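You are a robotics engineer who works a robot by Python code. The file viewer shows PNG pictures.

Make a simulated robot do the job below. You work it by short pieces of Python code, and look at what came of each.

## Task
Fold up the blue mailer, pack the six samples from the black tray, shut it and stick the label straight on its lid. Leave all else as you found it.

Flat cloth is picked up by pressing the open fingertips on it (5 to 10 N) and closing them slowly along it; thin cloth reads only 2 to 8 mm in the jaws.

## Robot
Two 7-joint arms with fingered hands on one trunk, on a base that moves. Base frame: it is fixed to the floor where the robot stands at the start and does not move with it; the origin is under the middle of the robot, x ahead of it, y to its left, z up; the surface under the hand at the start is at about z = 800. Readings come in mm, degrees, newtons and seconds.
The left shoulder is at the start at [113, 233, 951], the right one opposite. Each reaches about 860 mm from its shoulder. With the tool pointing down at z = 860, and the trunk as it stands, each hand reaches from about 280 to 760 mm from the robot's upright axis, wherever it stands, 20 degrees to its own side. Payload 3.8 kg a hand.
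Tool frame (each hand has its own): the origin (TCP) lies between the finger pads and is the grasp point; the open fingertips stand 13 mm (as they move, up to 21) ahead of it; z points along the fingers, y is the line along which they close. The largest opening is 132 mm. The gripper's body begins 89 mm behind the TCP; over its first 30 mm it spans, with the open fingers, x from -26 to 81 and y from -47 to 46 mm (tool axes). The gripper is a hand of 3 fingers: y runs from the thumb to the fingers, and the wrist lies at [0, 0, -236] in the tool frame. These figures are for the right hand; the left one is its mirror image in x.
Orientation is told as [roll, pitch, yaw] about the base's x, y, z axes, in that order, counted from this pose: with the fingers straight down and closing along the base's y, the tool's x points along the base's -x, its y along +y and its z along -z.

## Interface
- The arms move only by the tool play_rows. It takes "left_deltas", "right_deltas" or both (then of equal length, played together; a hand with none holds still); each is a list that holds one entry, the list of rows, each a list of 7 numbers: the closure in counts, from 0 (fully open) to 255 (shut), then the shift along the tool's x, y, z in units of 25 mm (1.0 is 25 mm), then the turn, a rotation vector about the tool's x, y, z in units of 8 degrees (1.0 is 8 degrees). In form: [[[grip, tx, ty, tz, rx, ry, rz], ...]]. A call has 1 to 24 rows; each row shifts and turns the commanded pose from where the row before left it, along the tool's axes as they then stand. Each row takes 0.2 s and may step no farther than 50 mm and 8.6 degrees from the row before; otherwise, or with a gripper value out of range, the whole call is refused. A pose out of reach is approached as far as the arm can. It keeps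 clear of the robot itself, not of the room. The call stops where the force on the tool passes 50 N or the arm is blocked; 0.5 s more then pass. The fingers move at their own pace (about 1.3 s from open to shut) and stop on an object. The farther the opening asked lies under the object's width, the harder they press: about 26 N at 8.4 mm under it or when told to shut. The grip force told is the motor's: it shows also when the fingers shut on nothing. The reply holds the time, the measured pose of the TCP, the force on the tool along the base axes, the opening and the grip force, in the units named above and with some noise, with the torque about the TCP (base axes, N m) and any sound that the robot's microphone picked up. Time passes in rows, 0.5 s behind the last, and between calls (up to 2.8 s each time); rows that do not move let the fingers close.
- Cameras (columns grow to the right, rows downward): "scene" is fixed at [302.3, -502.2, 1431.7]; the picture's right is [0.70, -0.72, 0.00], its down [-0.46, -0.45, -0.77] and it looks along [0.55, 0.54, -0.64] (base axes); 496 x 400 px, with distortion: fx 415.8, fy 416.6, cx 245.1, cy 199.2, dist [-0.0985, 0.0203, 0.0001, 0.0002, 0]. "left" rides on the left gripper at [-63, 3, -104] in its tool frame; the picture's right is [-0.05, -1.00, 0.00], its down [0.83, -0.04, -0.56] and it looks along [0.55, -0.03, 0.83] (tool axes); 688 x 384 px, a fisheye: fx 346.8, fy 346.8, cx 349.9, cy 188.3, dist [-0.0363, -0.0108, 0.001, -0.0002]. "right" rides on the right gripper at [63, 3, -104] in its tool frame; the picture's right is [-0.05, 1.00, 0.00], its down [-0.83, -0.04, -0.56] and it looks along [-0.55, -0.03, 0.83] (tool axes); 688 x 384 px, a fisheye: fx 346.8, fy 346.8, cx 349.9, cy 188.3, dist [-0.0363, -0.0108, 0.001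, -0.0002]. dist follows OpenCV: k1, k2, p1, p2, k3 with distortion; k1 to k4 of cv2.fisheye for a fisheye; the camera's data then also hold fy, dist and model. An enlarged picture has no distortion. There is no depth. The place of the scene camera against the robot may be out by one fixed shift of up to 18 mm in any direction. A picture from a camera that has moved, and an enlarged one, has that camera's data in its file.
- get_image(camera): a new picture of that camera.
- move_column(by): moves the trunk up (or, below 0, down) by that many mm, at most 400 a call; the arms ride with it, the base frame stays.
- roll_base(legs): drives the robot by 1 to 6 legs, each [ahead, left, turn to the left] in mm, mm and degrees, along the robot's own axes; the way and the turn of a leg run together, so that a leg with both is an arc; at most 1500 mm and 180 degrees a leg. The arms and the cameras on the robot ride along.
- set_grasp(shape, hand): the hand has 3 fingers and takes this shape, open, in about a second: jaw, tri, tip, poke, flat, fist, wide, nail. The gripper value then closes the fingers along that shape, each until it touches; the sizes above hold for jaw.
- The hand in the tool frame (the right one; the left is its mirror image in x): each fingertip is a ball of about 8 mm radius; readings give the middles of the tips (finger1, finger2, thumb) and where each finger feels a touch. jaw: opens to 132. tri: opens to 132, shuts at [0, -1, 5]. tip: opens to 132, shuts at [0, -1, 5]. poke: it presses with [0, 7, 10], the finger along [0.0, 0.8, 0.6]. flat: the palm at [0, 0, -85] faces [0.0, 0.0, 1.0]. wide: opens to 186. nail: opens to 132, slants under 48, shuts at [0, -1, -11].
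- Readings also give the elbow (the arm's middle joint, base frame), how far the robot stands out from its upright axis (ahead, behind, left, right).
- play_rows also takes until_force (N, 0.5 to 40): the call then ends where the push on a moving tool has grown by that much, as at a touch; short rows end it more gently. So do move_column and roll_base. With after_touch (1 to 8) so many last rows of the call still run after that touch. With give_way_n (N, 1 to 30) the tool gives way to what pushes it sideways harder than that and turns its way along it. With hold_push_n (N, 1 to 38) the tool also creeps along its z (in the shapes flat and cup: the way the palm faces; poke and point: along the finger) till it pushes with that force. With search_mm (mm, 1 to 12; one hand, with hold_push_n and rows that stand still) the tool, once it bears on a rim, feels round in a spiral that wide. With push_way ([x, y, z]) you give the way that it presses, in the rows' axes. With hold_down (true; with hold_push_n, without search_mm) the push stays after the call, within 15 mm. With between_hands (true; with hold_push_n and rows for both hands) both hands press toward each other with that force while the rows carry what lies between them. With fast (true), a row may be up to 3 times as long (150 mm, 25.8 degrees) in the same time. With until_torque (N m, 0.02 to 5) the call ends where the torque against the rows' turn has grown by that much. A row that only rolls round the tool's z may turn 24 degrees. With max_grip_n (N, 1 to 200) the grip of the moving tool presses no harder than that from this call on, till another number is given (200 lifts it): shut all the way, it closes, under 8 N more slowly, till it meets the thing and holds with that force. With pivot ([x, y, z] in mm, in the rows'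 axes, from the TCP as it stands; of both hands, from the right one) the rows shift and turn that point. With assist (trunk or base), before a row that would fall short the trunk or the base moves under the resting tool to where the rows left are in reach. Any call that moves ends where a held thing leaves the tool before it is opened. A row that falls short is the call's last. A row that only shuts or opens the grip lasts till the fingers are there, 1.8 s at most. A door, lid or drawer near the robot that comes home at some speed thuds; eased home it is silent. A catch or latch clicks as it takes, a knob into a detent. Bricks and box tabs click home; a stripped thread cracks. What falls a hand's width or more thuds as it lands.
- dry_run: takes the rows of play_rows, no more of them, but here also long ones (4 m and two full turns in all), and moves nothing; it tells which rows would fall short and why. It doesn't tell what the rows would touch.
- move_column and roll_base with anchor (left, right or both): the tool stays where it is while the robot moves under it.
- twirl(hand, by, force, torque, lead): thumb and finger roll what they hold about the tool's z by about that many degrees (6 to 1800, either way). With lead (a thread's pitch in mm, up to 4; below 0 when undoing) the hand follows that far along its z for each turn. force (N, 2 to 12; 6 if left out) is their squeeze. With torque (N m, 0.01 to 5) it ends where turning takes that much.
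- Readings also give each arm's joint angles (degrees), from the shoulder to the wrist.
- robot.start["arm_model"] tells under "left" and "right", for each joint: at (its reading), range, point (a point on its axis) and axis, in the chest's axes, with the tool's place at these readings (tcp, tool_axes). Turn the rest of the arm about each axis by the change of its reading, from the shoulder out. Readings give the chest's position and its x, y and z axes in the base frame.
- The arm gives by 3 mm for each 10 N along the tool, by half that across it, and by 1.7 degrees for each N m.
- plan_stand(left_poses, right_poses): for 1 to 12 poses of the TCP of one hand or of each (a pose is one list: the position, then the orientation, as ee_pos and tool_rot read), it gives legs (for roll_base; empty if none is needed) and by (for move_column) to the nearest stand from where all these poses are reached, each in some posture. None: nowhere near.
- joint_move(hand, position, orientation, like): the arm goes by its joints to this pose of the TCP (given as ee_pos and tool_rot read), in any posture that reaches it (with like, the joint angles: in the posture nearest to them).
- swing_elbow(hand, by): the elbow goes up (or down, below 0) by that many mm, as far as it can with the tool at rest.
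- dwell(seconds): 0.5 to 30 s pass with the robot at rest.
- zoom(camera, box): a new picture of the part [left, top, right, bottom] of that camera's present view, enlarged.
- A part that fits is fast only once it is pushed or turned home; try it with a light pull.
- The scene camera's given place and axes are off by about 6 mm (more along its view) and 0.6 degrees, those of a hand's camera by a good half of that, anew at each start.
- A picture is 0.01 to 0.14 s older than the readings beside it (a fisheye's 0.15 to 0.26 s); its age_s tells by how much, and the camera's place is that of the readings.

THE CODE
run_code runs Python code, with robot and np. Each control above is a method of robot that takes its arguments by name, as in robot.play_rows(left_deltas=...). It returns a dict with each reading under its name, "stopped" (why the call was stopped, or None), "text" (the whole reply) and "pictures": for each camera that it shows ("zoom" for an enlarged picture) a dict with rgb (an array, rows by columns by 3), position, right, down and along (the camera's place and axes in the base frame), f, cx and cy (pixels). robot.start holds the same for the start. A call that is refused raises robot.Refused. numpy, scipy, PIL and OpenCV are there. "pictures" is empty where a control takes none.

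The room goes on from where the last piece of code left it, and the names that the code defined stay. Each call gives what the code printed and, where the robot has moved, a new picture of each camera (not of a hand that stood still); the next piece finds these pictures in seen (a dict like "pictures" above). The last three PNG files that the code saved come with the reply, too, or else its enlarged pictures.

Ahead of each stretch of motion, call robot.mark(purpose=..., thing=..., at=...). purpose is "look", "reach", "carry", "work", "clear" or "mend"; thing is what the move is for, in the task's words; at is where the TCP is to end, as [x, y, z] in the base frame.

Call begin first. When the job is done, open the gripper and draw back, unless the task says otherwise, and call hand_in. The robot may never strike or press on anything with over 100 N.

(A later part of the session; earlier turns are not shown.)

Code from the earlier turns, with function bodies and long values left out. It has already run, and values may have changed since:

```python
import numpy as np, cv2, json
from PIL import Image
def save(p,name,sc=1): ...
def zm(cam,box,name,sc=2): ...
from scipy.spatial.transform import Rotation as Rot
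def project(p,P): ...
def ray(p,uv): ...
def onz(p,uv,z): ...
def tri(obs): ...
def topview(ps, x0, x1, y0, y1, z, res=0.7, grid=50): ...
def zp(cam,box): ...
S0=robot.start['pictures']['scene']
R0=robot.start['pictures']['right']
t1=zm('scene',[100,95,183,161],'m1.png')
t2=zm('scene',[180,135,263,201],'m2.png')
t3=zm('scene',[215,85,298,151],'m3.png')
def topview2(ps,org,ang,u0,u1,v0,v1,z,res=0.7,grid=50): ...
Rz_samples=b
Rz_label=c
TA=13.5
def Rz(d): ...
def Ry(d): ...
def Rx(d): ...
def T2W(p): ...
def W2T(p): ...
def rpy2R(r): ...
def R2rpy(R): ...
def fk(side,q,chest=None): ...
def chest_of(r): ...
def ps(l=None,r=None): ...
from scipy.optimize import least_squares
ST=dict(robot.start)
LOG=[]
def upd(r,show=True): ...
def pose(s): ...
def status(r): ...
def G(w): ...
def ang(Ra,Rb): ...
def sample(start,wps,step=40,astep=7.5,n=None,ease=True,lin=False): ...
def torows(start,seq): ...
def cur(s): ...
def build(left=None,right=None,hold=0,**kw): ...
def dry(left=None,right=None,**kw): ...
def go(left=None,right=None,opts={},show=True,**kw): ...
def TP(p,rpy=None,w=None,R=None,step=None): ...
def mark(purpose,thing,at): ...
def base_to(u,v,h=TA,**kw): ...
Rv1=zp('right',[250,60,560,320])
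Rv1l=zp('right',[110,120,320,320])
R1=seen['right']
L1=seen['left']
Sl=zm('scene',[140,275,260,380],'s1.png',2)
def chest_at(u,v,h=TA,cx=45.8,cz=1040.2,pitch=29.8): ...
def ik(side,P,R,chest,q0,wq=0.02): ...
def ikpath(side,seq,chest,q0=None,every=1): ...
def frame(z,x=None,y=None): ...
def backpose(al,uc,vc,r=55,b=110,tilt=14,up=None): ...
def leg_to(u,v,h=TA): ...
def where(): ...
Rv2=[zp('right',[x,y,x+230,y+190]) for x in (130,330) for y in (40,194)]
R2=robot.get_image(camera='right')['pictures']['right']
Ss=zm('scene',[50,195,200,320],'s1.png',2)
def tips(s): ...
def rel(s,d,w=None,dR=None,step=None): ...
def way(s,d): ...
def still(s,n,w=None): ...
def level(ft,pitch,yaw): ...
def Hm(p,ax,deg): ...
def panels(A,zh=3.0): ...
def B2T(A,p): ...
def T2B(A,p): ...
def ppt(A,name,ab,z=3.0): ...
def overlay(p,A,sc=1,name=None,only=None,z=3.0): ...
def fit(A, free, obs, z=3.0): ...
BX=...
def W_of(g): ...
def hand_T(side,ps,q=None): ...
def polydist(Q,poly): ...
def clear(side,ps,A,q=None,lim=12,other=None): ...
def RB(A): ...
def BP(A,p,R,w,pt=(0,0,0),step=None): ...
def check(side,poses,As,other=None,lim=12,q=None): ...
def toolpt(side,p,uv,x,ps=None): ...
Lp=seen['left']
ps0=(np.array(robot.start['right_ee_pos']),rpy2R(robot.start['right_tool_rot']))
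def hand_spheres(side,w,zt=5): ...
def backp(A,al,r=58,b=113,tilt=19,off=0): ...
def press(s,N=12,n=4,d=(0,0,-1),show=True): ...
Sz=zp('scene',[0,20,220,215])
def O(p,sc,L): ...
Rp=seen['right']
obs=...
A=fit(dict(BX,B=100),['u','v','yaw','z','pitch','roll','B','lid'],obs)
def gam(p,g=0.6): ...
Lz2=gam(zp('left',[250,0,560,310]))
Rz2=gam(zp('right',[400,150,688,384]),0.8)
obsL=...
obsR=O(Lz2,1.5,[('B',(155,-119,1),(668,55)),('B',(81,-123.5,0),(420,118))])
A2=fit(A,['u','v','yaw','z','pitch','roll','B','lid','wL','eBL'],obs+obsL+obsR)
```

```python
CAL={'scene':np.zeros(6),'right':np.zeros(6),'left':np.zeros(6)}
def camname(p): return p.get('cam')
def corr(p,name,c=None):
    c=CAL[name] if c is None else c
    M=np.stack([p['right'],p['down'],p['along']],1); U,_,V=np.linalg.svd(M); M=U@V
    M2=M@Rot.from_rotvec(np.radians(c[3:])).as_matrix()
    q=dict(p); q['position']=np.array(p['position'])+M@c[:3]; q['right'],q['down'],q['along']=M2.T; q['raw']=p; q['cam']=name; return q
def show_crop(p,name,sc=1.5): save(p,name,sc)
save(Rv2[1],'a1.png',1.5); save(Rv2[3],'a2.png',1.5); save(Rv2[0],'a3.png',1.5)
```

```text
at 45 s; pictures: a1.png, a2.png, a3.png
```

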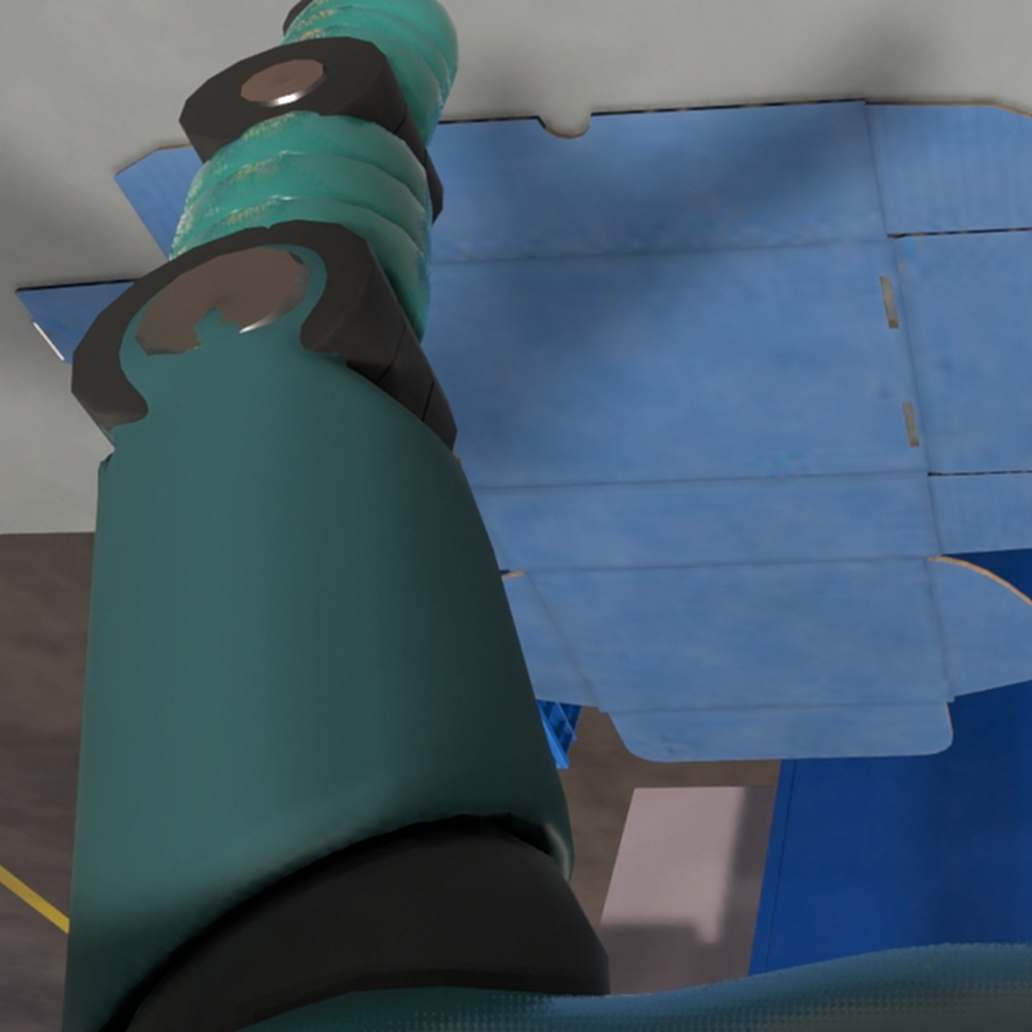

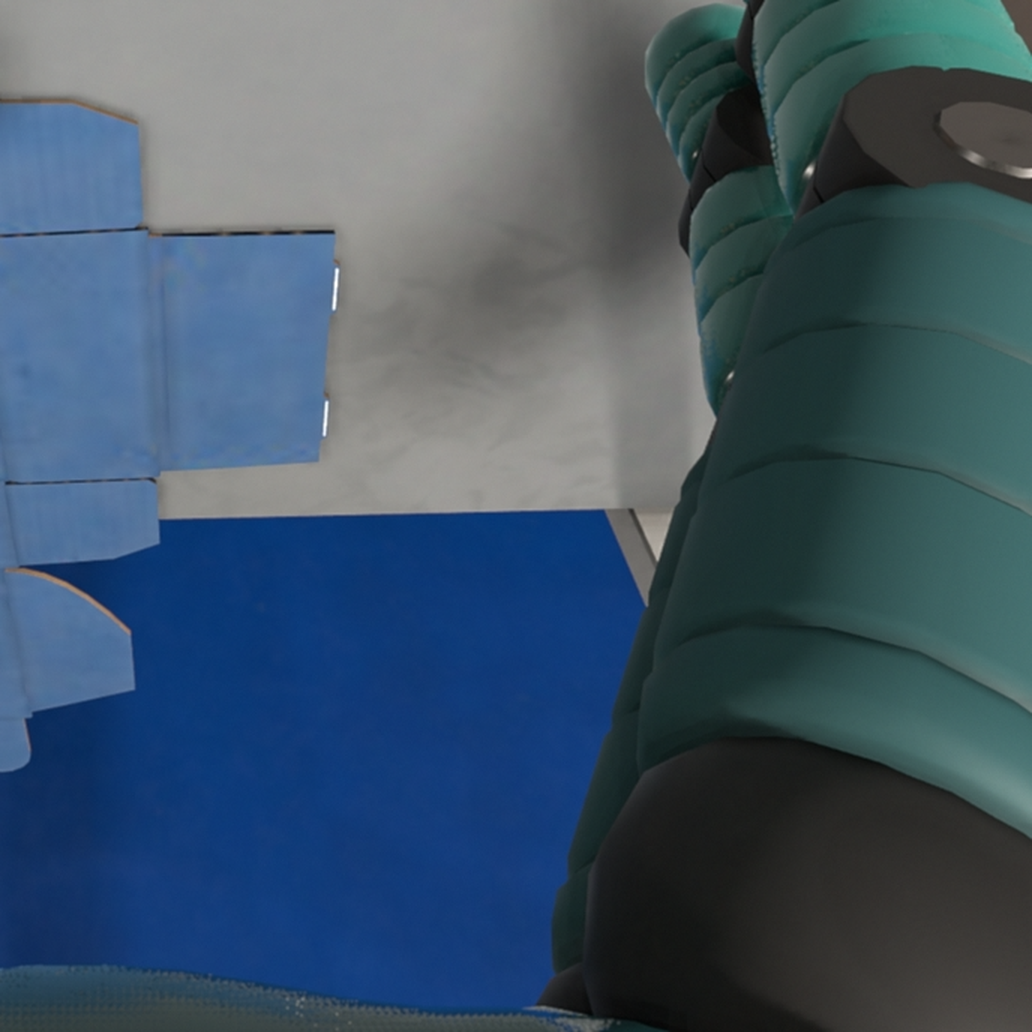

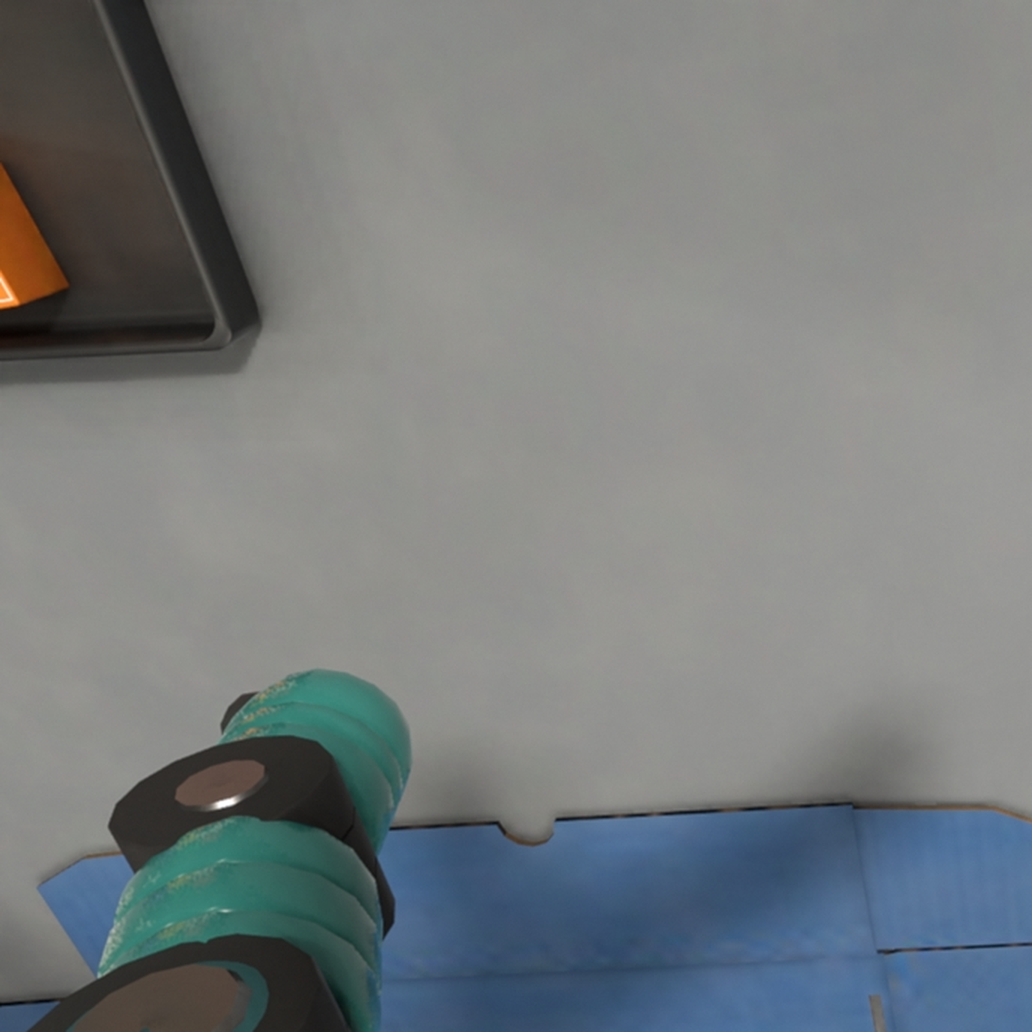

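```python
def px(uv,sc): return (np.array(uv,float)+.5)/sc-.5
FP={}  # free points
def addp(name,p,cam,sc,uv):
    if uv is not None: FP.setdefault(name,[]).append((p,cam,px(uv,sc)))
D={'red':([(113,518),(240,373),(365,403),(243,557)],[(539,32),(590,174),(485,227),(424,89)],[(670,221),(737,452),(567,531),(477,320)]),
'green':([(333,631),(385,522),(618,542),(570,659)],[(315,104),(375,187),(245,291),(182,222)],[(300,352),(396,469),(190,620),(92,523)]),
'white':([(410,383),(277,270),(372,214),(507,321)],[(477,263),(660,246),(649,325),(476,341)],[(541,576),None,None,(541,687)]),
'yellow':([(602,448),(505,381),(653,270),(751,333)],[(325,332),(427,314),(436,433),(340,446)],[(309,674),(467,651),(475,812),(336,829)]),
'purple':([(764,473),(797,333),(907,335),(882,476)],[(225,394),(317,463),(268,502),(181,437)],[(170,757),(299,851),(227,903),(98,818)]),
'orange':([(605,218),(472,173),(541,103),(672,146)],[(511,433),(626,392),(640,458),(529,491)],[(586,806),None,None,(611,885)])}
for k,(a,b,c) in D.items():
    for i in range(4): addp((k,i),Ss,'scene',2,a[i]); addp((k,i),Rv1,'right',1.3,b[i]); addp((k,i),Rz_samples,'right',1.6,c[i])
for i,(a,b,c) in enumerate([((468,632),(231,73),(211,411)),((145,479),None,(499,283)),(None,(673,304),(839,686)),((733,193),(477,373),None)]):
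    addp(('label',i),Sl,'scene',2,a); addp(('label',i),Rv1l,'right',1.3,b); addp(('label',i),Rz_label,'right',1.6,c)
# blank points: name -> nominal (a,|b|), sign of a free; symmetric
NOM={'slotO':(59,120.2),'slotI':(26,120.2),'iC':(75.5,282.6),'eC':(138,201.5),'Ftop':(155,123.5),'wT':(280,180.5),'wB':(222,180.5),'lidF':(309,114.5),'notch':(144,0)}
BO=[]
def addb(k,p,cam,sc,L):
    for n,sa,sb,uv in L: BO.append((k,n,sa,sb,p,cam,px(uv,sc)))
addb(0,t1,'scene',2,[('slotO',-1,1,(603,519)),('slotI',-1,1,(688,460)),('slotI',1,1,(820,371)),('slotO',1,1,(898,316)),('iC',-1,1,(73,384)),('iC',1,1,(466,151)),('eC',-1,1,(133,579)),('Ftop',-1,1,(324,702))])
addb(0,t2,'scene',2,[('slotO',-1,-1,(478,316)),('slotI',-1,-1,(557,243)),('slotI',1,-1,(675,136)),('slotO',1,-1,(745,72)),('eC',-1,-1,(608,613)),('Ftop',-1,-1,(248,546))])
addb(0,t3,'scene',2,[('wT',1,-1,(945,348)),('wB',1,-1,(851,441)),('lidF',1,-1,(775,246)),('lidF',1,1,(68,68)),('eC',1,-1,(770,610))])
addb(0,Rv2[1],'right',1.5,[('slotO',-1,1,(885,277)),('slotI',-1,1,(894,328)),('slotI',1,1,(908,404)),('slotO',1,1,(915,446)),('iC',-1,-1,(17,291)),('eC',-1,-1,(115,177)),('Ftop',-1,1,(864,102)),('lidF',1,1,(955,702)),('lidF',1,-1,(600,712)),('notch',-1,0,(567,139))])
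addb(0,Rv2[3],'right',1.5,[('iC',-1,1,(334,234)),('iC',1,1,(319,462)),('eC',-1,1,(138,125)),('eC',1,1,(160,543)),('wB',1,1,(131,636)),('wT',1,1,(135,689))])
def fakepic(i):
    L=[l for l in LOG if abs(l['clock']-i)<.06][-1]; P=np.array(L['right_ee_pos']); R=rpy2R(L['right_tool_rot']); q=dict(R0)
    q['position']=P+R@np.array([63,3,-104.]); M=np.stack([R0['right'],R0['down'],R0['along']],1); M=R@ps0[1].T@M; q['right'],q['down'],q['along']=M.T; return q
print('camera in tool',ps0[1].T@(R0['position']-ps0[0]))
for k,(t,L) in enumerate([(20.1,[(557,142),(530,197),(493,256),(478,279),(22,187),(54,224)]),(25.7,[(473,169),(461,208),(446,250),(440,267),(62,209),(91,234)]),(28.1,[(464,170),(453,208),(439,251),(434,268),(59,208),(88,233)])]):
    addb(k+1,fakepic(t),'right',1,[(n,sa,sb,uv) for (n,sa,sb),uv in zip([('slotO',-1,1),('slotI',-1,1),('slotI',1,1),('slotO',1,1),('slotO',-1,-1),('slotI',-1,-1)],L)])
names=list(NOM); fpn=list(FP)
x0=np.r_[np.zeros(12),np.array([[983,88,.9],[894,172,2.6],[841,234,5],[735,400,4.2]]).ravel(),np.array([NOM[n] for n in names]).ravel(),np.array([tri([(p,uv) for p,c,uv in FP[n]])[0] for n in fpn]).ravel(),804.]
def resid(x):
    C={'scene':x[:6],'right':x[6:12]}; ps_=x[12:24].reshape(4,3); dm=x[24:24+2*len(names)].reshape(-1,2); X=x[24+2*len(names):-1].reshape(-1,3); res=[]; cache={}
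    def cp(p,c):
        if id(p) not in cache: cache[id(p)]=corr(p,c,C[c])
        return cache[id(p)]
    def e(q,W,uv,s): d=W-q['position']; w=ray(q,uv); return (d-w*(d@w))/s
    for k,n,sa,sb,p,c,uv in BO:
        a,b=dm[names.index(n)]; W=T2W(np.array([ps_[k,0],ps_[k,1],x[-1]])+Rz(ps_[k,2])@np.array([sa*a,sb*b,0])); res+=list(e(cp(p,c),W,uv,0.7))
    for n,W in zip(fpn,X):
        for p,c,uv in FP[n]: res+=list(e(cp(p,c),W,uv,0.6))
    res+=list(x[:3]/10)+list(x[3:6]/.5)+list(x[6:9]/2.5)+list(x[9:12]/.3)+[(x[-1]-803.5)/1.0]+list((dm-np.array([NOM[n] for n in names])).ravel()/8)
    return np.array(res)
o=least_squares(resid,x0); x=o.x
print('rms',np.sqrt(np.mean(resid(x0)**2)),np.sqrt(np.mean(o.fun**2))); print('scene',x[:6].round(2),'right',x[6:12].round(2),'z',x[-1])
print(dict(zip(names,x[24:24+2*len(names)].reshape(-1,2).round(1).tolist())))
PTS={n:W2T(W) for n,W in zip(fpn,x[24+2*len(names):-1].reshape(-1,3))}
for k in list(D)+['label']:
    Q=np.array([PTS[(k,i)] for i in range(4)]); e=np.roll(Q,-1,0)-Q
    print(k,'c',Q.mean(0).round(1),'sides',np.linalg.norm(e,axis=1).round(1),'ang',np.degrees(np.arctan2(e[:,1],e[:,0])).round(1),'z',Q[:,2].round(1))
CAL['scene']=x[:6].copy(); CAL['right']=x[6:12].copy()
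```

```text
camera in tool [  64.89152358    4.9132645  -102.4       ]
rms 1.8847741432861116 0.6004617192891603
scene [-11.34  13.32   9.97   0.73   0.55  -0.22] right [ 2.27 -1.63 -1.18 -0.13 -0.67  0.35] z 803.7760429855512
{'slotO': [59.6, 118.5], 'slotI': [26.8, 118.4], 'iC': [75.8, 278.5], 'eC': [138.4, 198.3], 'Ftop': [155.9, 122.2], 'wT': [285.3, 178.9], 'wB': [226.5, 179.0], 'lidF': [314.7, 114.8], 'notch': [146.2, -0.0]}
red c [457.8 -39.6 837. ] sides [58.3 42.5 60.4 43.1] ang [  12.1  -76.1 -167.3  101.1] z [836.8 837.9 837.1 836.4]
green c [ 459.5 -130.5  834.6] sides [38.2 68.2 38.9 68.2] ang [  23.   -65.6 -157.   113.7] z [834.5 835.9 834.6 833.4]
white c [530.  -26.7 836.5] sides [73.6 36.  73.1 36.9] ang [  78.7   -8.5 -100.6  172.3] z [837.1 837.5 836.  835.3]
yellow c [ 549.4 -108.7  836.5] sides [43.7 60.4 43.9 60.6] ang [ 83.7  -6.9 -96.1 172.9] z [836.2 836.5 837.2 836. ]
purple c [ 567.1 -176.   836.2] sides [57.4 34.1 56.4 34.3] ang [  29.2  -59.6 -150.7  122. ] z [837.6 836.5 835.5 835.4]
orange c [611.7 -28.  831.9] sides [53.4 38.2 52.9 38.3] ang [  97.4    5.5  -82.4 -173.7] z [831.2 831.7 833.3 831.3]
label c [ 453.6 -296.9  877.4] sides [ 75.1 111.7  75.1 111.4] ang [  94.8    5.   -85.4 -175. ] z [876.4 876.2 878.7 878.5]
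at 45 s; pictures: none, as the robot has not moved
```

```python
def camtool(p,side,t):
    L=[l for l in LOG if abs(l['clock']-t)<.06][-1]; return (rpy2R(L[side+'_tool_rot']).T@(p['position']-np.array(L[side+'_ee_pos']))).round(1)
print(camtool(R1,'right',1.8),camtool(R2,'right',5.2),camtool(Rp,'right',44.9),camtool(L1,'left',1.8),camtool(Lp,'left',37.4),camtool(Lz2,'left',44.9))
print(x[12:24].reshape(4,3).round(1))
u0,v0,y0=x[12:15]
tv=topview2([corr(p,'scene') for p in (S0,t1,t2,t3)],T2W([u0,v0,0])[:2],TA+y0,-170,400,-300,300,803.8,res=0.5,grid=20)
Image.fromarray(tv).save('top.png')
```

```text
[  64.5    4.8 -103.6] [  64.2    3.5 -102.7] [  63.7    5.6 -103.7] [ -64.4    2.5 -105.4] [ -61.     2.4 -104.7] [ -63.4    4.2 -106. ]
[[983.8  85.2   1. ]
 [894.  171.2   1.7]
 [837.5 233.    3.8]
 [732.5 401.3   3.3]]
at 45 s; pictures: top.png
```

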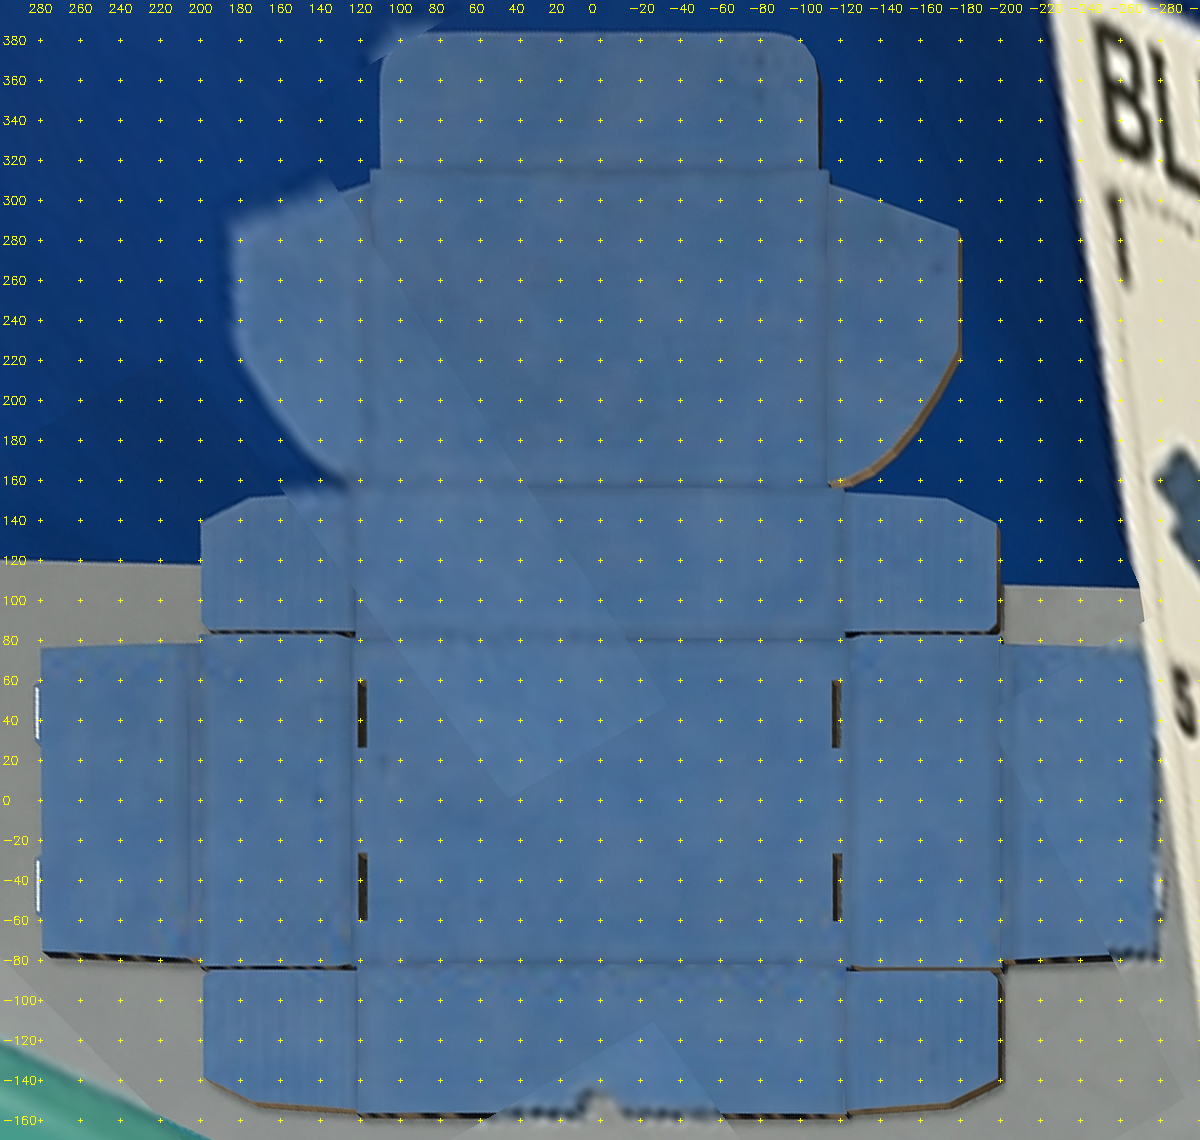

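```python
ZT=800.7
def panels(A,zh=3.0):
    g=lambda k:A.get(k,0.); out={}; I=np.eye(4); zh=A.get('zh',zh)
    out['base']=(I,[(-81,-124.5),(81,-124.5),(81,124.5),(-81,124.5)])
    MF=Hm([-81,0,zh],[0,1,0],g('F')); MB=Hm([81,0,zh],[0,-1,0],g('B'))
    out['F']=(MF,[(-81,-122),(-156,-122),(-156,-11),(-148,-7),(-146,0),(-148,7),(-156,11),(-156,122),(-81,122)])
    out['B']=(MB,[(81,-122),(156.5,-122),(156.5,122),(81,122)])
    ML=MB@Hm([156.5,0,zh],[0,-1,0],g('lid')); out['lid']=(ML,[(156.5,-114),(315,-114),(315,114),(156.5,114)])
    out['tuck']=(ML@Hm([315,0,zh],[0,-1,0],g('tuck')),[(315,-109.5),(364,-109.5),(378,-104),(384,-90),(384,90),(378,104),(364,109.5),(315,109.5)])
    for s,n in((1,'L'),(-1,'R')):
        out['eF'+n]=(MF@Hm([0,s*122,zh],[s,0,0],g('eF'+n)),[(-84.5,s*122),(-84.5,s*195),(-88,s*198.7),(-138.5,s*198.7),(-151,s*174),(-154,s*122)])
        out['eB'+n]=(MB@Hm([0,s*122,zh],[s,0,0],g('eB'+n)),[(84.5,s*122),(84.5,s*195),(88,s*198.7),(138.5,s*198.7),(151,s*174),(154,s*122)])
        MO=Hm([0,s*124.5,zh],[s,0,0],g('o'+n)); out['o'+n]=(MO,[(-83,s*124.5),(83,s*124.5),(83,s*200),(-83,s*200)])
        MS=MO@Hm([0,s*200,zh],[s,0,0],g('i'+n)/2); out['s'+n]=(MS,[(-79,s*200),(79,s*200),(79,s*206),(-79,s*206)])
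        MI=MS@Hm([0,s*206,zh],[s,0,0],g('i'+n)/2); out['i'+n]=(MI,[(-78.5,s*206),(78.5,s*206),(76,s*279),(58,s*279),(58,s*282),(29,s*282),(29,s*279),(-29,s*279),(-29,s*282),(-58,s*282),(-58,s*279),(-76,s*279)])
        out['w'+n]=(ML@Hm([0,s*114,zh],[s,0,0],g('w'+n)),[(158,s*114),(161,s*127),(172,s*143),(194,s*161),(226,s*179),(285,s*179),(308,s*114)])
        for k,(a0,a1) in enumerate(((26.8,59.6),(-59.6,-26.8))): out['slot%s%d'%(n,k)]=(I,[(a0,s*116.3),(a1,s*116.3),(a1,s*120.7),(a0,s*120.7)])
    return out
def zc(cam,box,g=None):
    p=corr(zp(cam,box),cam); return gam(p,g) if g else p
def gi(cam,g=None):
    p=corr(robot.get_image(camera=cam)['pictures'][cam],cam); return gam(p,g) if g else p
Sc=corr(Sz,'scene'); Rc=corr(Rp,'right'); Rzc=corr(Rz2,'right')
obs=O(Sc,2,[('lid',(315,-114),(204,186)),('wR',(285,-179),(318,240)),('wR',(226,-179),(339,329)),('lid',(158,-114),(270,425)),('eBR',(138.5,-198.7),(397,460)),('eBR',(88,-198.7),(410,527)),('iR',(76,-279),(519,543)),('iR',(-76,-279),(440,693)),('oR',(-83,-123),(195,689)),('base',(59.6,-118.5),(285,547)),('base',(26.8,-118.5),(267,576)),('base',(-59.6,-118.5),(206,662))])
obs+=O(Rc,1,[('base',(-59.6,118.5),(657,71)),('base',(-26.8,118.5),(636,123)),('base',(-59.6,-118.5),(109,125)),('base',(-26.8,-118.5),(143,174)),('base',(59.6,-118.5),(219,258))])
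obs+=O(Rzc,1.5,[('eBL',(138.5,198.7),(679,268)),('eBL',(151,174),(635,307)),('eBL',(88,198.7),(612,143)),('wL',(285,179),(1003,918)),('wL',(226,179),(810,580))])
obs+=O(Lz2,1.5,[('B',(154,122,2),(428,842)),('B',(156,-118,1),(668,55)),('B',(82,-122,0),(420,118))])
A=fit(A,['u','v','yaw','z','pitch','roll','B','lid','wL','eBL'],obs)
print(T2B(A,tips('right')).round(1),T2B(A,tips('left')).round(1))
```

```text
{'u': 607.6, 'v': 440.9, 'yaw': 25.7, 'z': 6.3, 'pitch': -4.7, 'roll': 0.0, 'B': 78.9, 'lid': -0.3, 'wL': 3.8, 'eBL': -0.3} res [0.8 1.3 1.5 3.4 2.3 1.4 3.  2.8 0.3 1.4 2.7 1.4 0.9 1.7 4.1 3.1 1.3 1.2
 0.5 1.  0.7 0.8 2.7 2.3 2.4]
[[-31.5  39.9  10.6]
 [ -8.6  38.   19.6]
 [-31.1 -86.6  12.3]] [[119.1  93.4  49.5]
 [ 98.  102.7  46.6]
 [108.6  99.3  51.5]]
at 45 s; pictures: none, as the robot has not moved
```

```python
mark('work','blue mailer base',pose('right')[0])
r=press('right',26,5)
```

```text
t 46.4 stopped: None
  > left_mean force: [3.4, 2.04, -1.95]
  > right_mean force: [-3.2, -3.07, 20.14]
  > right_touch: [[15.9, 66.1, 12.3], -, [5.6, -71.0, 12.1]]
  > right joints allow a turn about the tool's z of: [220.0, -160.0]
  L T [655.  576.8 868.8] rpyT [-65.4 -11.4   3.5] F_T [ 3.6 -0.1 -1.4] w 0.1 gf 25.8 q [93, 79, -73, 98, -21, 39, -96]
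  R T [593.6 408.4 819.7] rpyT [  2.5 -25.2  20.2] F_T [-4.2 -3.6 25.9] w 110.7 gf 0.1 q [104, 58, -69, 124, 65, -79, -20]
at 46 s; pictures: scene, right
```

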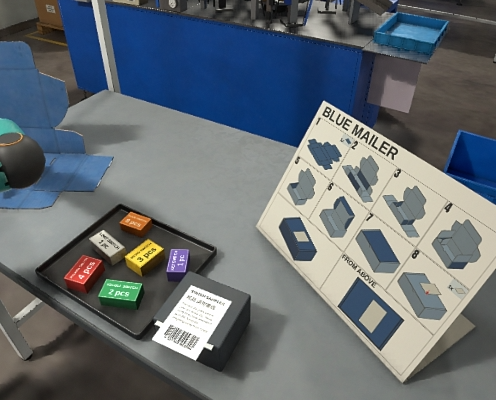

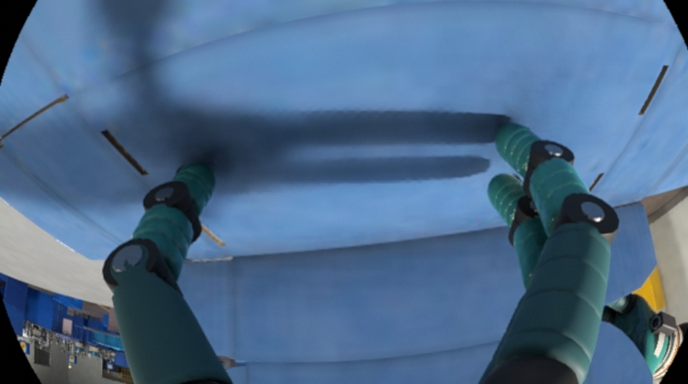

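```python
Rc=corr(seen['right'],'right')
obs=O(Rc,1,[('base',(-59.6,118.5),(666,66)),('base',(-26.8,118.5),(642,114)),('base',(-59.6,-118.5),(104,131)),('base',(-26.8,-118.5),(144,174)),('base',(59.6,-118.5),(224,246)),('base',(26.8,118.5),(602,174)),('B',(154,-122),(235,361)),('base',(82,-123),(232,258))])
BX=fit(dict(u=607,v=441,yaw=26,B=85),['u','v','yaw','B'],obs)
Sz=zc('scene',[0,20,220,215]); overlay(Sz,BX,2,'o2.png'); print(T2B(BX,tips('left')).round(1))
```

```text
{'u': 603.2, 'v': 442.5, 'yaw': 25.9, 'B': 83.8} res [0.4 0.6 0.3 0.5 0.3 0.6 0.5 0.4]
[[115.7  91.6  67.1]
 [ 93.6  99.9  63. ]
 [105.   97.6  68.2]]
at 46 s; pictures: o2.png
```

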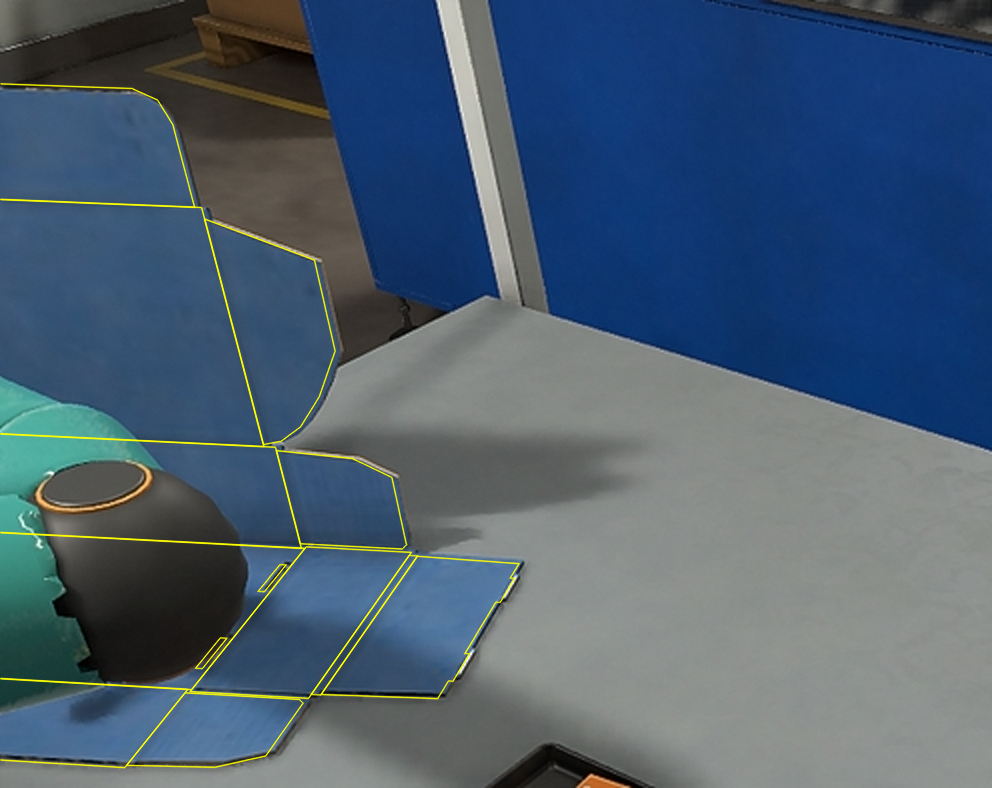

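```python
def backp(A,al,r=63,b=102,tilt=22,off=-4):
    a_=np.radians(al); d=np.array([np.cos(a_),0,np.sin(a_)]); n=np.array([-np.sin(a_),0,np.cos(a_)])
    z=np.array([0,-1.,0])+np.tan(np.radians(tilt))*n-np.tan(np.radians(18))*d
    return BP(A,np.array([81,b,3])+r*d-(11+off)*n,frame(z,x=n),0,pt=(11.5,2.6,3))
als=[90,100,110,118,125]
check('left',[backp(BX,a) for a in als],[dict(BX,B=a) for a in als],other=hand_T('right',cur('right'),ST['right_joint angles']))
check('right',[cur('right')]*3,[dict(BX,B=a) for a in (118,124,130)],lim=30)
mark('work','blue mailer back wall',backp(BX,118)[0])
r=go(left=[backp(BX,a) for a in (92,101,110,118)],opts=dict(until_force=10),hold=4)
Sz=zc('scene',[0,20,220,215]); overlay(Sz,dict(BX,B=118),2,'o2.png');
```

```text
0 [100. 100.  68.]  [89, 77, -72, 93, -11, 46, -90] ['B/f+tip -4', 'B/f+ 1', 'lid/f+tip 4', 'eBL/f+tip 1', 'eBL/f+ 1', 'wL/f+tip 8']
1 [ 88. 100.  70.]  [90, 80, -72, 100, -16, 39, -93] ['B/f+tip -4', 'B/f+ 1', 'lid/f+tip 4', 'eBL/f+tip 1', 'eBL/f+ 1', 'wL/f+tip 8']
2 [ 76. 100.  71.]  [91, 83, -73, 107, -22, 31, -96] ['B/f+tip -4', 'B/f+ 1', 'lid/f+tip 4', 'eBL/f+tip 1', 'eBL/f+ 1', 'wL/f+tip 8']
3 [ 67. 100.  69.]  [92, 85, -75, 113, -27, 25, -96] ['B/f+tip -4', 'B/f+ 1', 'lid/f+tip 4', 'eBL/f+tip 1', 'eBL/f+ 1', 'wL/f+tip 8']
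4 [ 59. 100.  67.]  [95, 86, -78, 117, -34, 19, -96] ['B/f+tip -4', 'B/f+ 1', 'lid/f+tip 4', 'eBL/f+tip 1', 'eBL/f+ 1', 'wL/f+tip 8']
0 [-23. -26.  19.]  [104, 59, -69, 124, 65, -79, -20] ['base/f+tip 1', 'base/f+ 21', 'tuck/wrist 22', 'oR/thtip 27', 'table/f+tip 4']
1 [-23. -26.  19.]  [104, 59, -69, 124, 65, -79, -20] ['base/f+tip 1', 'base/f+ 21', 'lid/wrist 12', 'tuck/wrist -10', 'oR/thtip 27', 'table/f+tip 4']
2 [-23. -26.  19.]  [104, 59, -69, 124, 65, -79, -20] ['base/f+tip 1', 'base/f+ 21', 'lid/wrist -11', 'tuck/wrist -41', 'oR/thtip 27', 'table/f+tip 4']
t 49.4 stopped: None
  > left_mean force: [2.46, 1.42, 0.62]
  > right_mean force: [-3.24, -4.0, 25.89]
  > right_touch: [[15.9, 67.7, 12.9], -, [4.8, -71.4, 12.7]]
  > left joints allow a turn about the tool's z of: [110.0, -330.0]
  L T [619.5 560.3 871.9] rpyT [-63.7 -20.    4.5] F_T [1.5 0.8 0.7] w 0.1 gf 26.3 q [91, 85, -73, 113, -28, 25, -96]
  R T [593.7 408.4 819.8] rpyT [  2.2 -25.2  20.1] F_T [-4.6 -3.8 26.2] w 110.8 gf 0.1 q [104, 58, -70, 124, 65, -79, -19]
at 49 s; pictures: scene, left, o2.png
```

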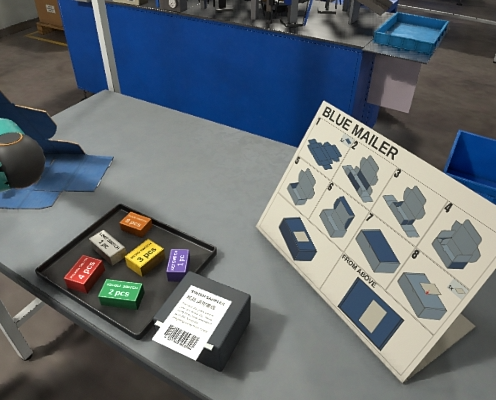

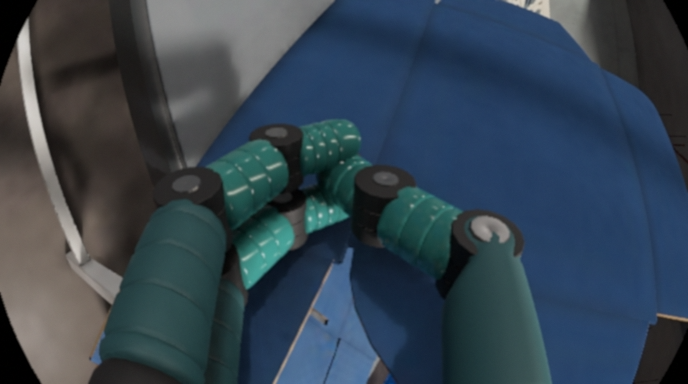

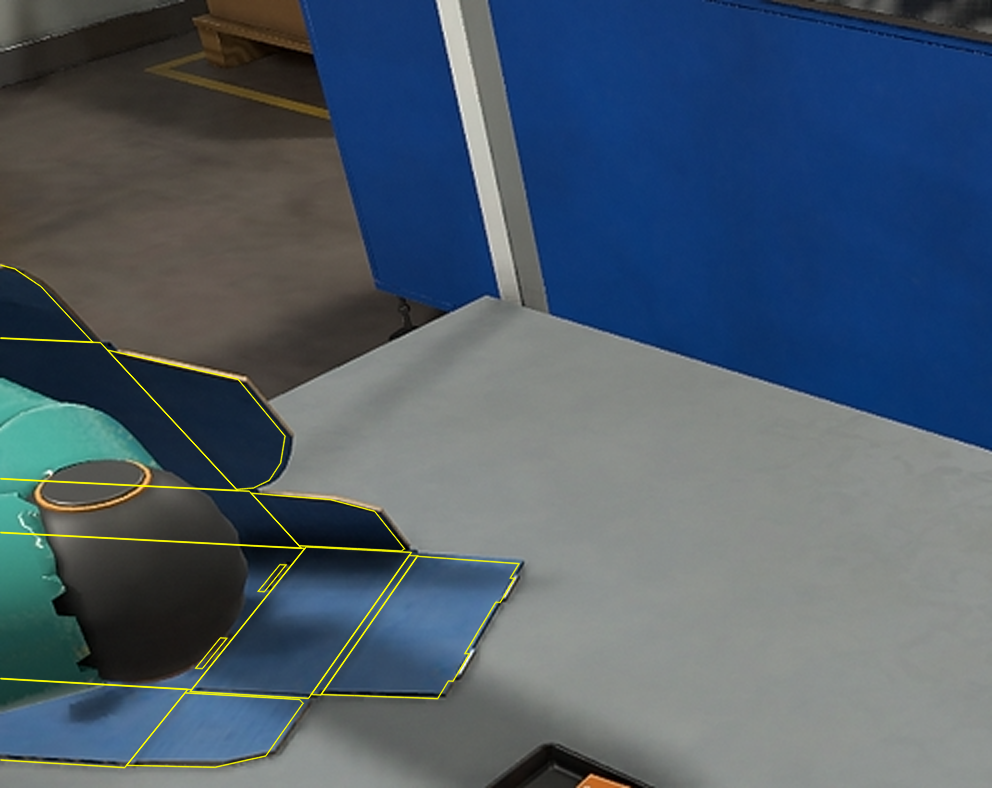

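```python
mark('clear','blue mailer back wall',backp(BX,70)[0])
r=go(left=[backp(BX,a) for a in (105,90,80,70)],hold=4)
Sz=zc('scene',[0,20,220,215]); overlay(Sz,dict(BX,B=90),2,'o2.png');
```

```text
t 52.7 stopped: None
  > left_mean force: [0.57, 1.05, -0.25]
  > right_mean force: [-2.94, -3.82, 25.34]
  > right_touch: [[15.7, 68.2, 12.5], -, [4.5, -71.7, 12.5]]
  > left joints allow a turn about the tool's z of: [120.0, -280.0]
  L T [667.6 585.8 856.6] rpyT [-80.5  25.2   3.6] F_T [0.9 0.5 1.1] w 0.1 gf 25.6 q [88, 70, -74, 78, -1, 60, -82]
  R T [594.  408.3 819.4] rpyT [  2.3 -25.3  20.1] F_T [-2.9 -3.7 25.9] w 109.7 gf 0.0 q [104, 58, -69, 124, 65, -79, -20]
at 53 s; pictures: scene, left, o2.png
```

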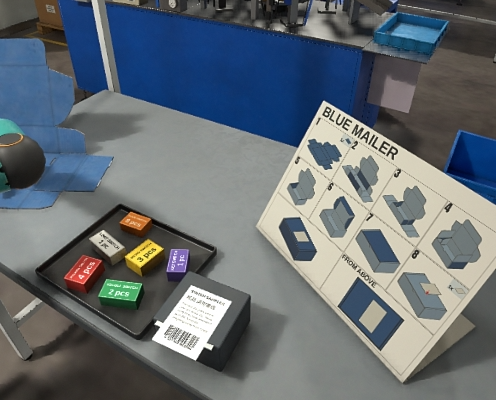

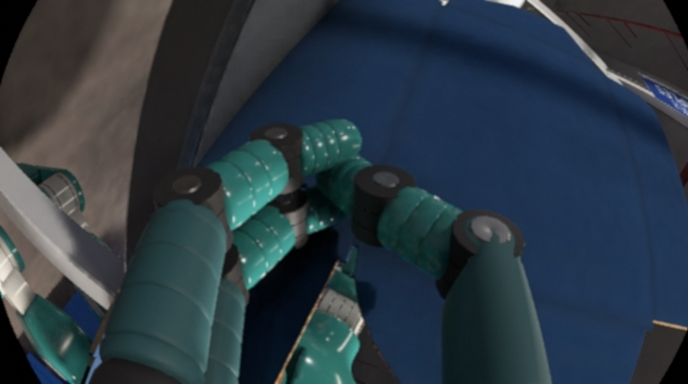

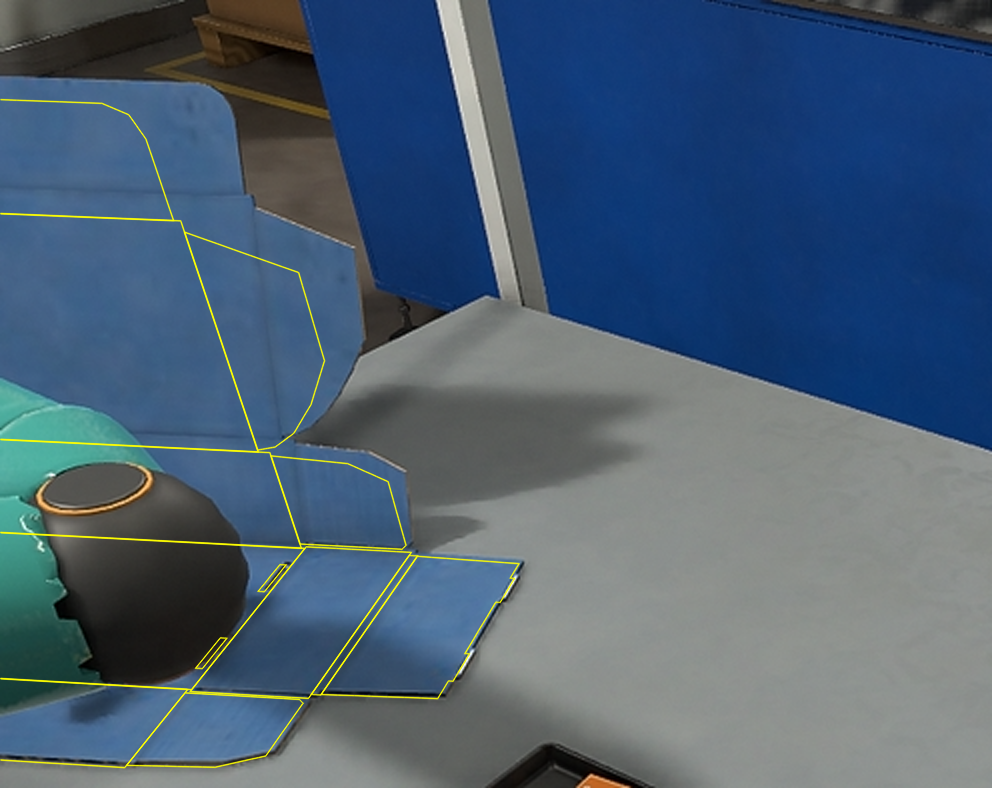

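```python
def backp(A,al,r=78,b=98,off=-4):
    a_=np.radians(al); d=np.array([np.cos(a_),0,np.sin(a_)]); n=np.array([-np.sin(a_),0,np.cos(a_)])
    tilt=np.interp(al,[95,160],[22,52]); up=np.interp(al,[95,150],[18,0])
    z=np.array([0,-1.,0])+np.tan(np.radians(tilt))*n-np.tan(np.radians(up))*d
    return BP(A,np.array([81,b,3])+r*d-(11+off)*n,frame(z,x=n),0,pt=(11.5,2.6,3))
RsideR=Rz(90)@Rx(1.2)@rpy2R([0,-15,0])
hs=BP(BX,[0,-238,16],RsideR,110,pt=(6,0,5))
wR=[rel('right',[-3,-5,22]),BP(BX,[-25,-150,50],Rz(45)@rpy2R([0,-18,0]),110),BP(BX,[0,-238,30],RsideR,110,pt=(6,0,5)),hs]
wL=[backp(BX,46,r=75)]
qh=check('right',sample(cur('right'),wR,step=60,astep=20),dict(BX,B=60))
als=[46,60,90,110,130,150,170]
check('left',[backp(BX,a) for a in als],[dict(BX,B=a) for a in als],other=hand_T('right',hs,qh))
check('right',[hs]*2,[dict(BX,B=a) for a in (150,175)],q=qh,lim=25)
dry(left=wL,right=wR);
```

```text
0 [-29. -31.  41.]  [106, 61, -67, 125, 69, -80, -22] []
1 [-33. -65.  47.]  [104, 68, -65, 121, 79, -74, -51] []
2 [ -30. -117.   50.]  [101, 72, -62, 111, 91, -73, -85] []
3 [ -23. -161.   50.]  [101, 71, -60, 98, 99, -79, -116] []
4 [ -10. -204.   47.]  [102, 67, -60, 83, 102, -87, -145] []
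5 [  -0. -232.   39.]  [104, 61, -62, 68, 102, -94, -170] []
6 [   0. -233.   22.] IK 3/2 [96, 57, -47, 68, 90, -100, -172] ['iR/f+tip 5', 'table/f+tip 8']
0 [150.  96.  48.]  [86, 60, -74, 59, 7, 75, -68] ['B/f+tip -4', 'B/f+ 1', 'lid/f+tip -4', 'lid/f+ 2', 'eBL/f+tip 4', 'eBL/f+ 1', 'wL/f+tip -0', 'wL/f+ 2']
1 [137.  96.  63.]  [88, 66, -73, 70, 2, 67, -75] ['B/f+tip -4', 'B/f+ 1', 'lid/f+tip -4', 'lid/f+ 2', 'eBL/f+tip 4', 'eBL/f+ 1', 'wL/f+tip -0', 'wL/f+ 2']
2 [100.  96.  83.]  [90, 77, -71, 93, -12, 46, -87] ['B/f+tip -4', 'B/f+ 1', 'lid/f+tip -4', 'lid/f+ 2', 'eBL/f+tip 4', 'eBL/f+ 1', 'wL/f+tip -0', 'wL/f+ 2']
3 [71. 95. 84.]  [90, 79, -69, 100, -19, 44, -99] ['B/f+tip -4', 'B/f+ 3', 'lid/f+tip -4', 'lid/f+ 4', 'eBL/f+tip 6', 'eBL/f+ 4', 'wL/f+tip 2', 'wL/f+ 5']
4 [43. 93. 76.]  [94, 78, -70, 104, -31, 45, -107] ['B/f+tip -4', 'B/f+ 6', 'lid/f+tip -4', 'lid/f+ 7', 'eBL/f+tip 8', 'eBL/f+ 8', 'wL/f+tip 4', 'wL/f+ 8']
5 [20. 92. 58.]  [101, 78, -74, 110, -49, 44, -107] ['B/f+tip -4', 'B/f+ 8', 'lid/f+tip -4', 'lid/f+ 10', 'eBL/f+tip 11', 'eBL/f+ 11', 'wL/f+tip 5', 'wL/f+ 11']
6 [ 4. 91. 33.]  [106, 77, -79, 123, -84, 41, -84] ['B/f+tip -4', 'B/f+ 9', 'lid/f+tip -4', 'lid/f+ 11', 'eBL/f+tip 12', 'wL/f+tip 6']
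0 [   0. -233.   22.] IK 3/2 [96, 56, -47, 68, 90, -101, -172] ['eBR/thtip 24', 'oR/f-tip 20', 'sR/f-tip 16', 'iR/f+tip 5', 'table/f+tip 8']
1 [   0. -233.   22.] IK 3/2 [96, 56, -47, 68, 90, -101, -172] ['oR/f-tip 20', 'sR/f-tip 16', 'iR/f+tip 5', 'table/f+tip 8']
dry 15 rows: right hand would fall short: row 15 (row 15: joint 7 at its end (1 is at the shoulder); short by 14.0 mm and 1.0 degrees; another posture of the arm reaches the last pose; with assist the robot looks for a place from which the rows are in reach)
left fingertips at the last pose, as now bent (base frame): [[545.0, 738.0, 834.0], [529.0, 735.0, 852.0], [538.0, 739.0, 844.0]]
right fingertips at the last pose, as now bent (base frame): [[588.0, 341.0, 805.0], [573.0, 359.0, 811.0], [679.0, 430.0, 805.0]]
at 53 s; pictures: scene
```

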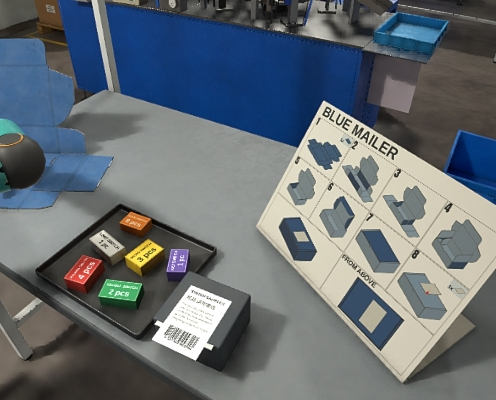

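```python
RsideR=Rz(66)@Rx(1.2)@rpy2R([0,-14,0])
hs=BP(BX,[0,-243,17],RsideR,110,pt=(6,0,5))
wR=[rel('right',[-3,-5,22]),BP(BX,[-25,-150,50],Rz(35)@rpy2R([0,-18,0]),110),BP(BX,[0,-243,30],RsideR,110,pt=(6,0,5)),hs]
qh=check('right',[hs]*2,[dict(BX,B=a) for a in (120,165)],lim=25,q=[100,60,-60,70,100,-90,-150])
dry(left=wL,right=wR)
mark('reach','blue mailer side panel',hs[0])
r=go(left=wL,right=wR,hold=2)
Lz=zc('left',[250,0,620,384],.6); overlay(Lz,dict(BX,B=55),1.2,'o1.png',only=['B','lid','wR','eBR']);
```

```text
0 [   2. -239.   23.]  [100, 63, -59, 73, 98, -89, -150] ['oR/f-tip 12', 'sR/f-tip 12', 'iR/f+tip 6', 'table/f+tip 9']
1 [   2. -239.   23.]  [100, 63, -59, 73, 98, -89, -150] ['oR/f-tip 12', 'sR/f-tip 12', 'iR/f+tip 6', 'wR/f-tip 18', 'wR/f- 19', 'table/f+tip 9']
dry 12 rows: every row is in reach
left fingertips at the last pose, as now bent (base frame): [[544.0, 738.0, 834.0], [529.0, 735.0, 852.0], [537.0, 739.0, 844.0]]
right fingertips at the last pose, as now bent (base frame): [[577.0, 359.0, 806.0], [571.0, 382.0, 811.0], [697.0, 403.0, 806.0]]
t 56.3 stopped: None
  > left_mean force: [0.26, -0.05, -0.21]
  > right_mean force: [-0.86, -0.17, 10.56]
  > right_touch: [[16.1, 68.2, 13.2], -, [5.1, -70.6, 13.1]]
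  > left joints allow a turn about the tool's z of: [120.0, -260.0]
  > right joints allow a turn about the tool's z of: [320.0, -20.0]
  L T [695.1 594.6 843.4] rpyT [-93.2  47.   -3.5] F_T [ 0.7 -0.1  0.2] w 0.1 gf 26.1 q [86, 59, -74, 59, 7, 74, -68]
  R T [709.2 225.6 817.9] rpyT [  1.2 -13.4  91.4] F_T [-1.6  0.9 11. ] w 111.1 gf 0.0 q [102, 65, -65, 74, 101, -86, -150]
at 56 s; pictures: scene, right, left, o1.png
```

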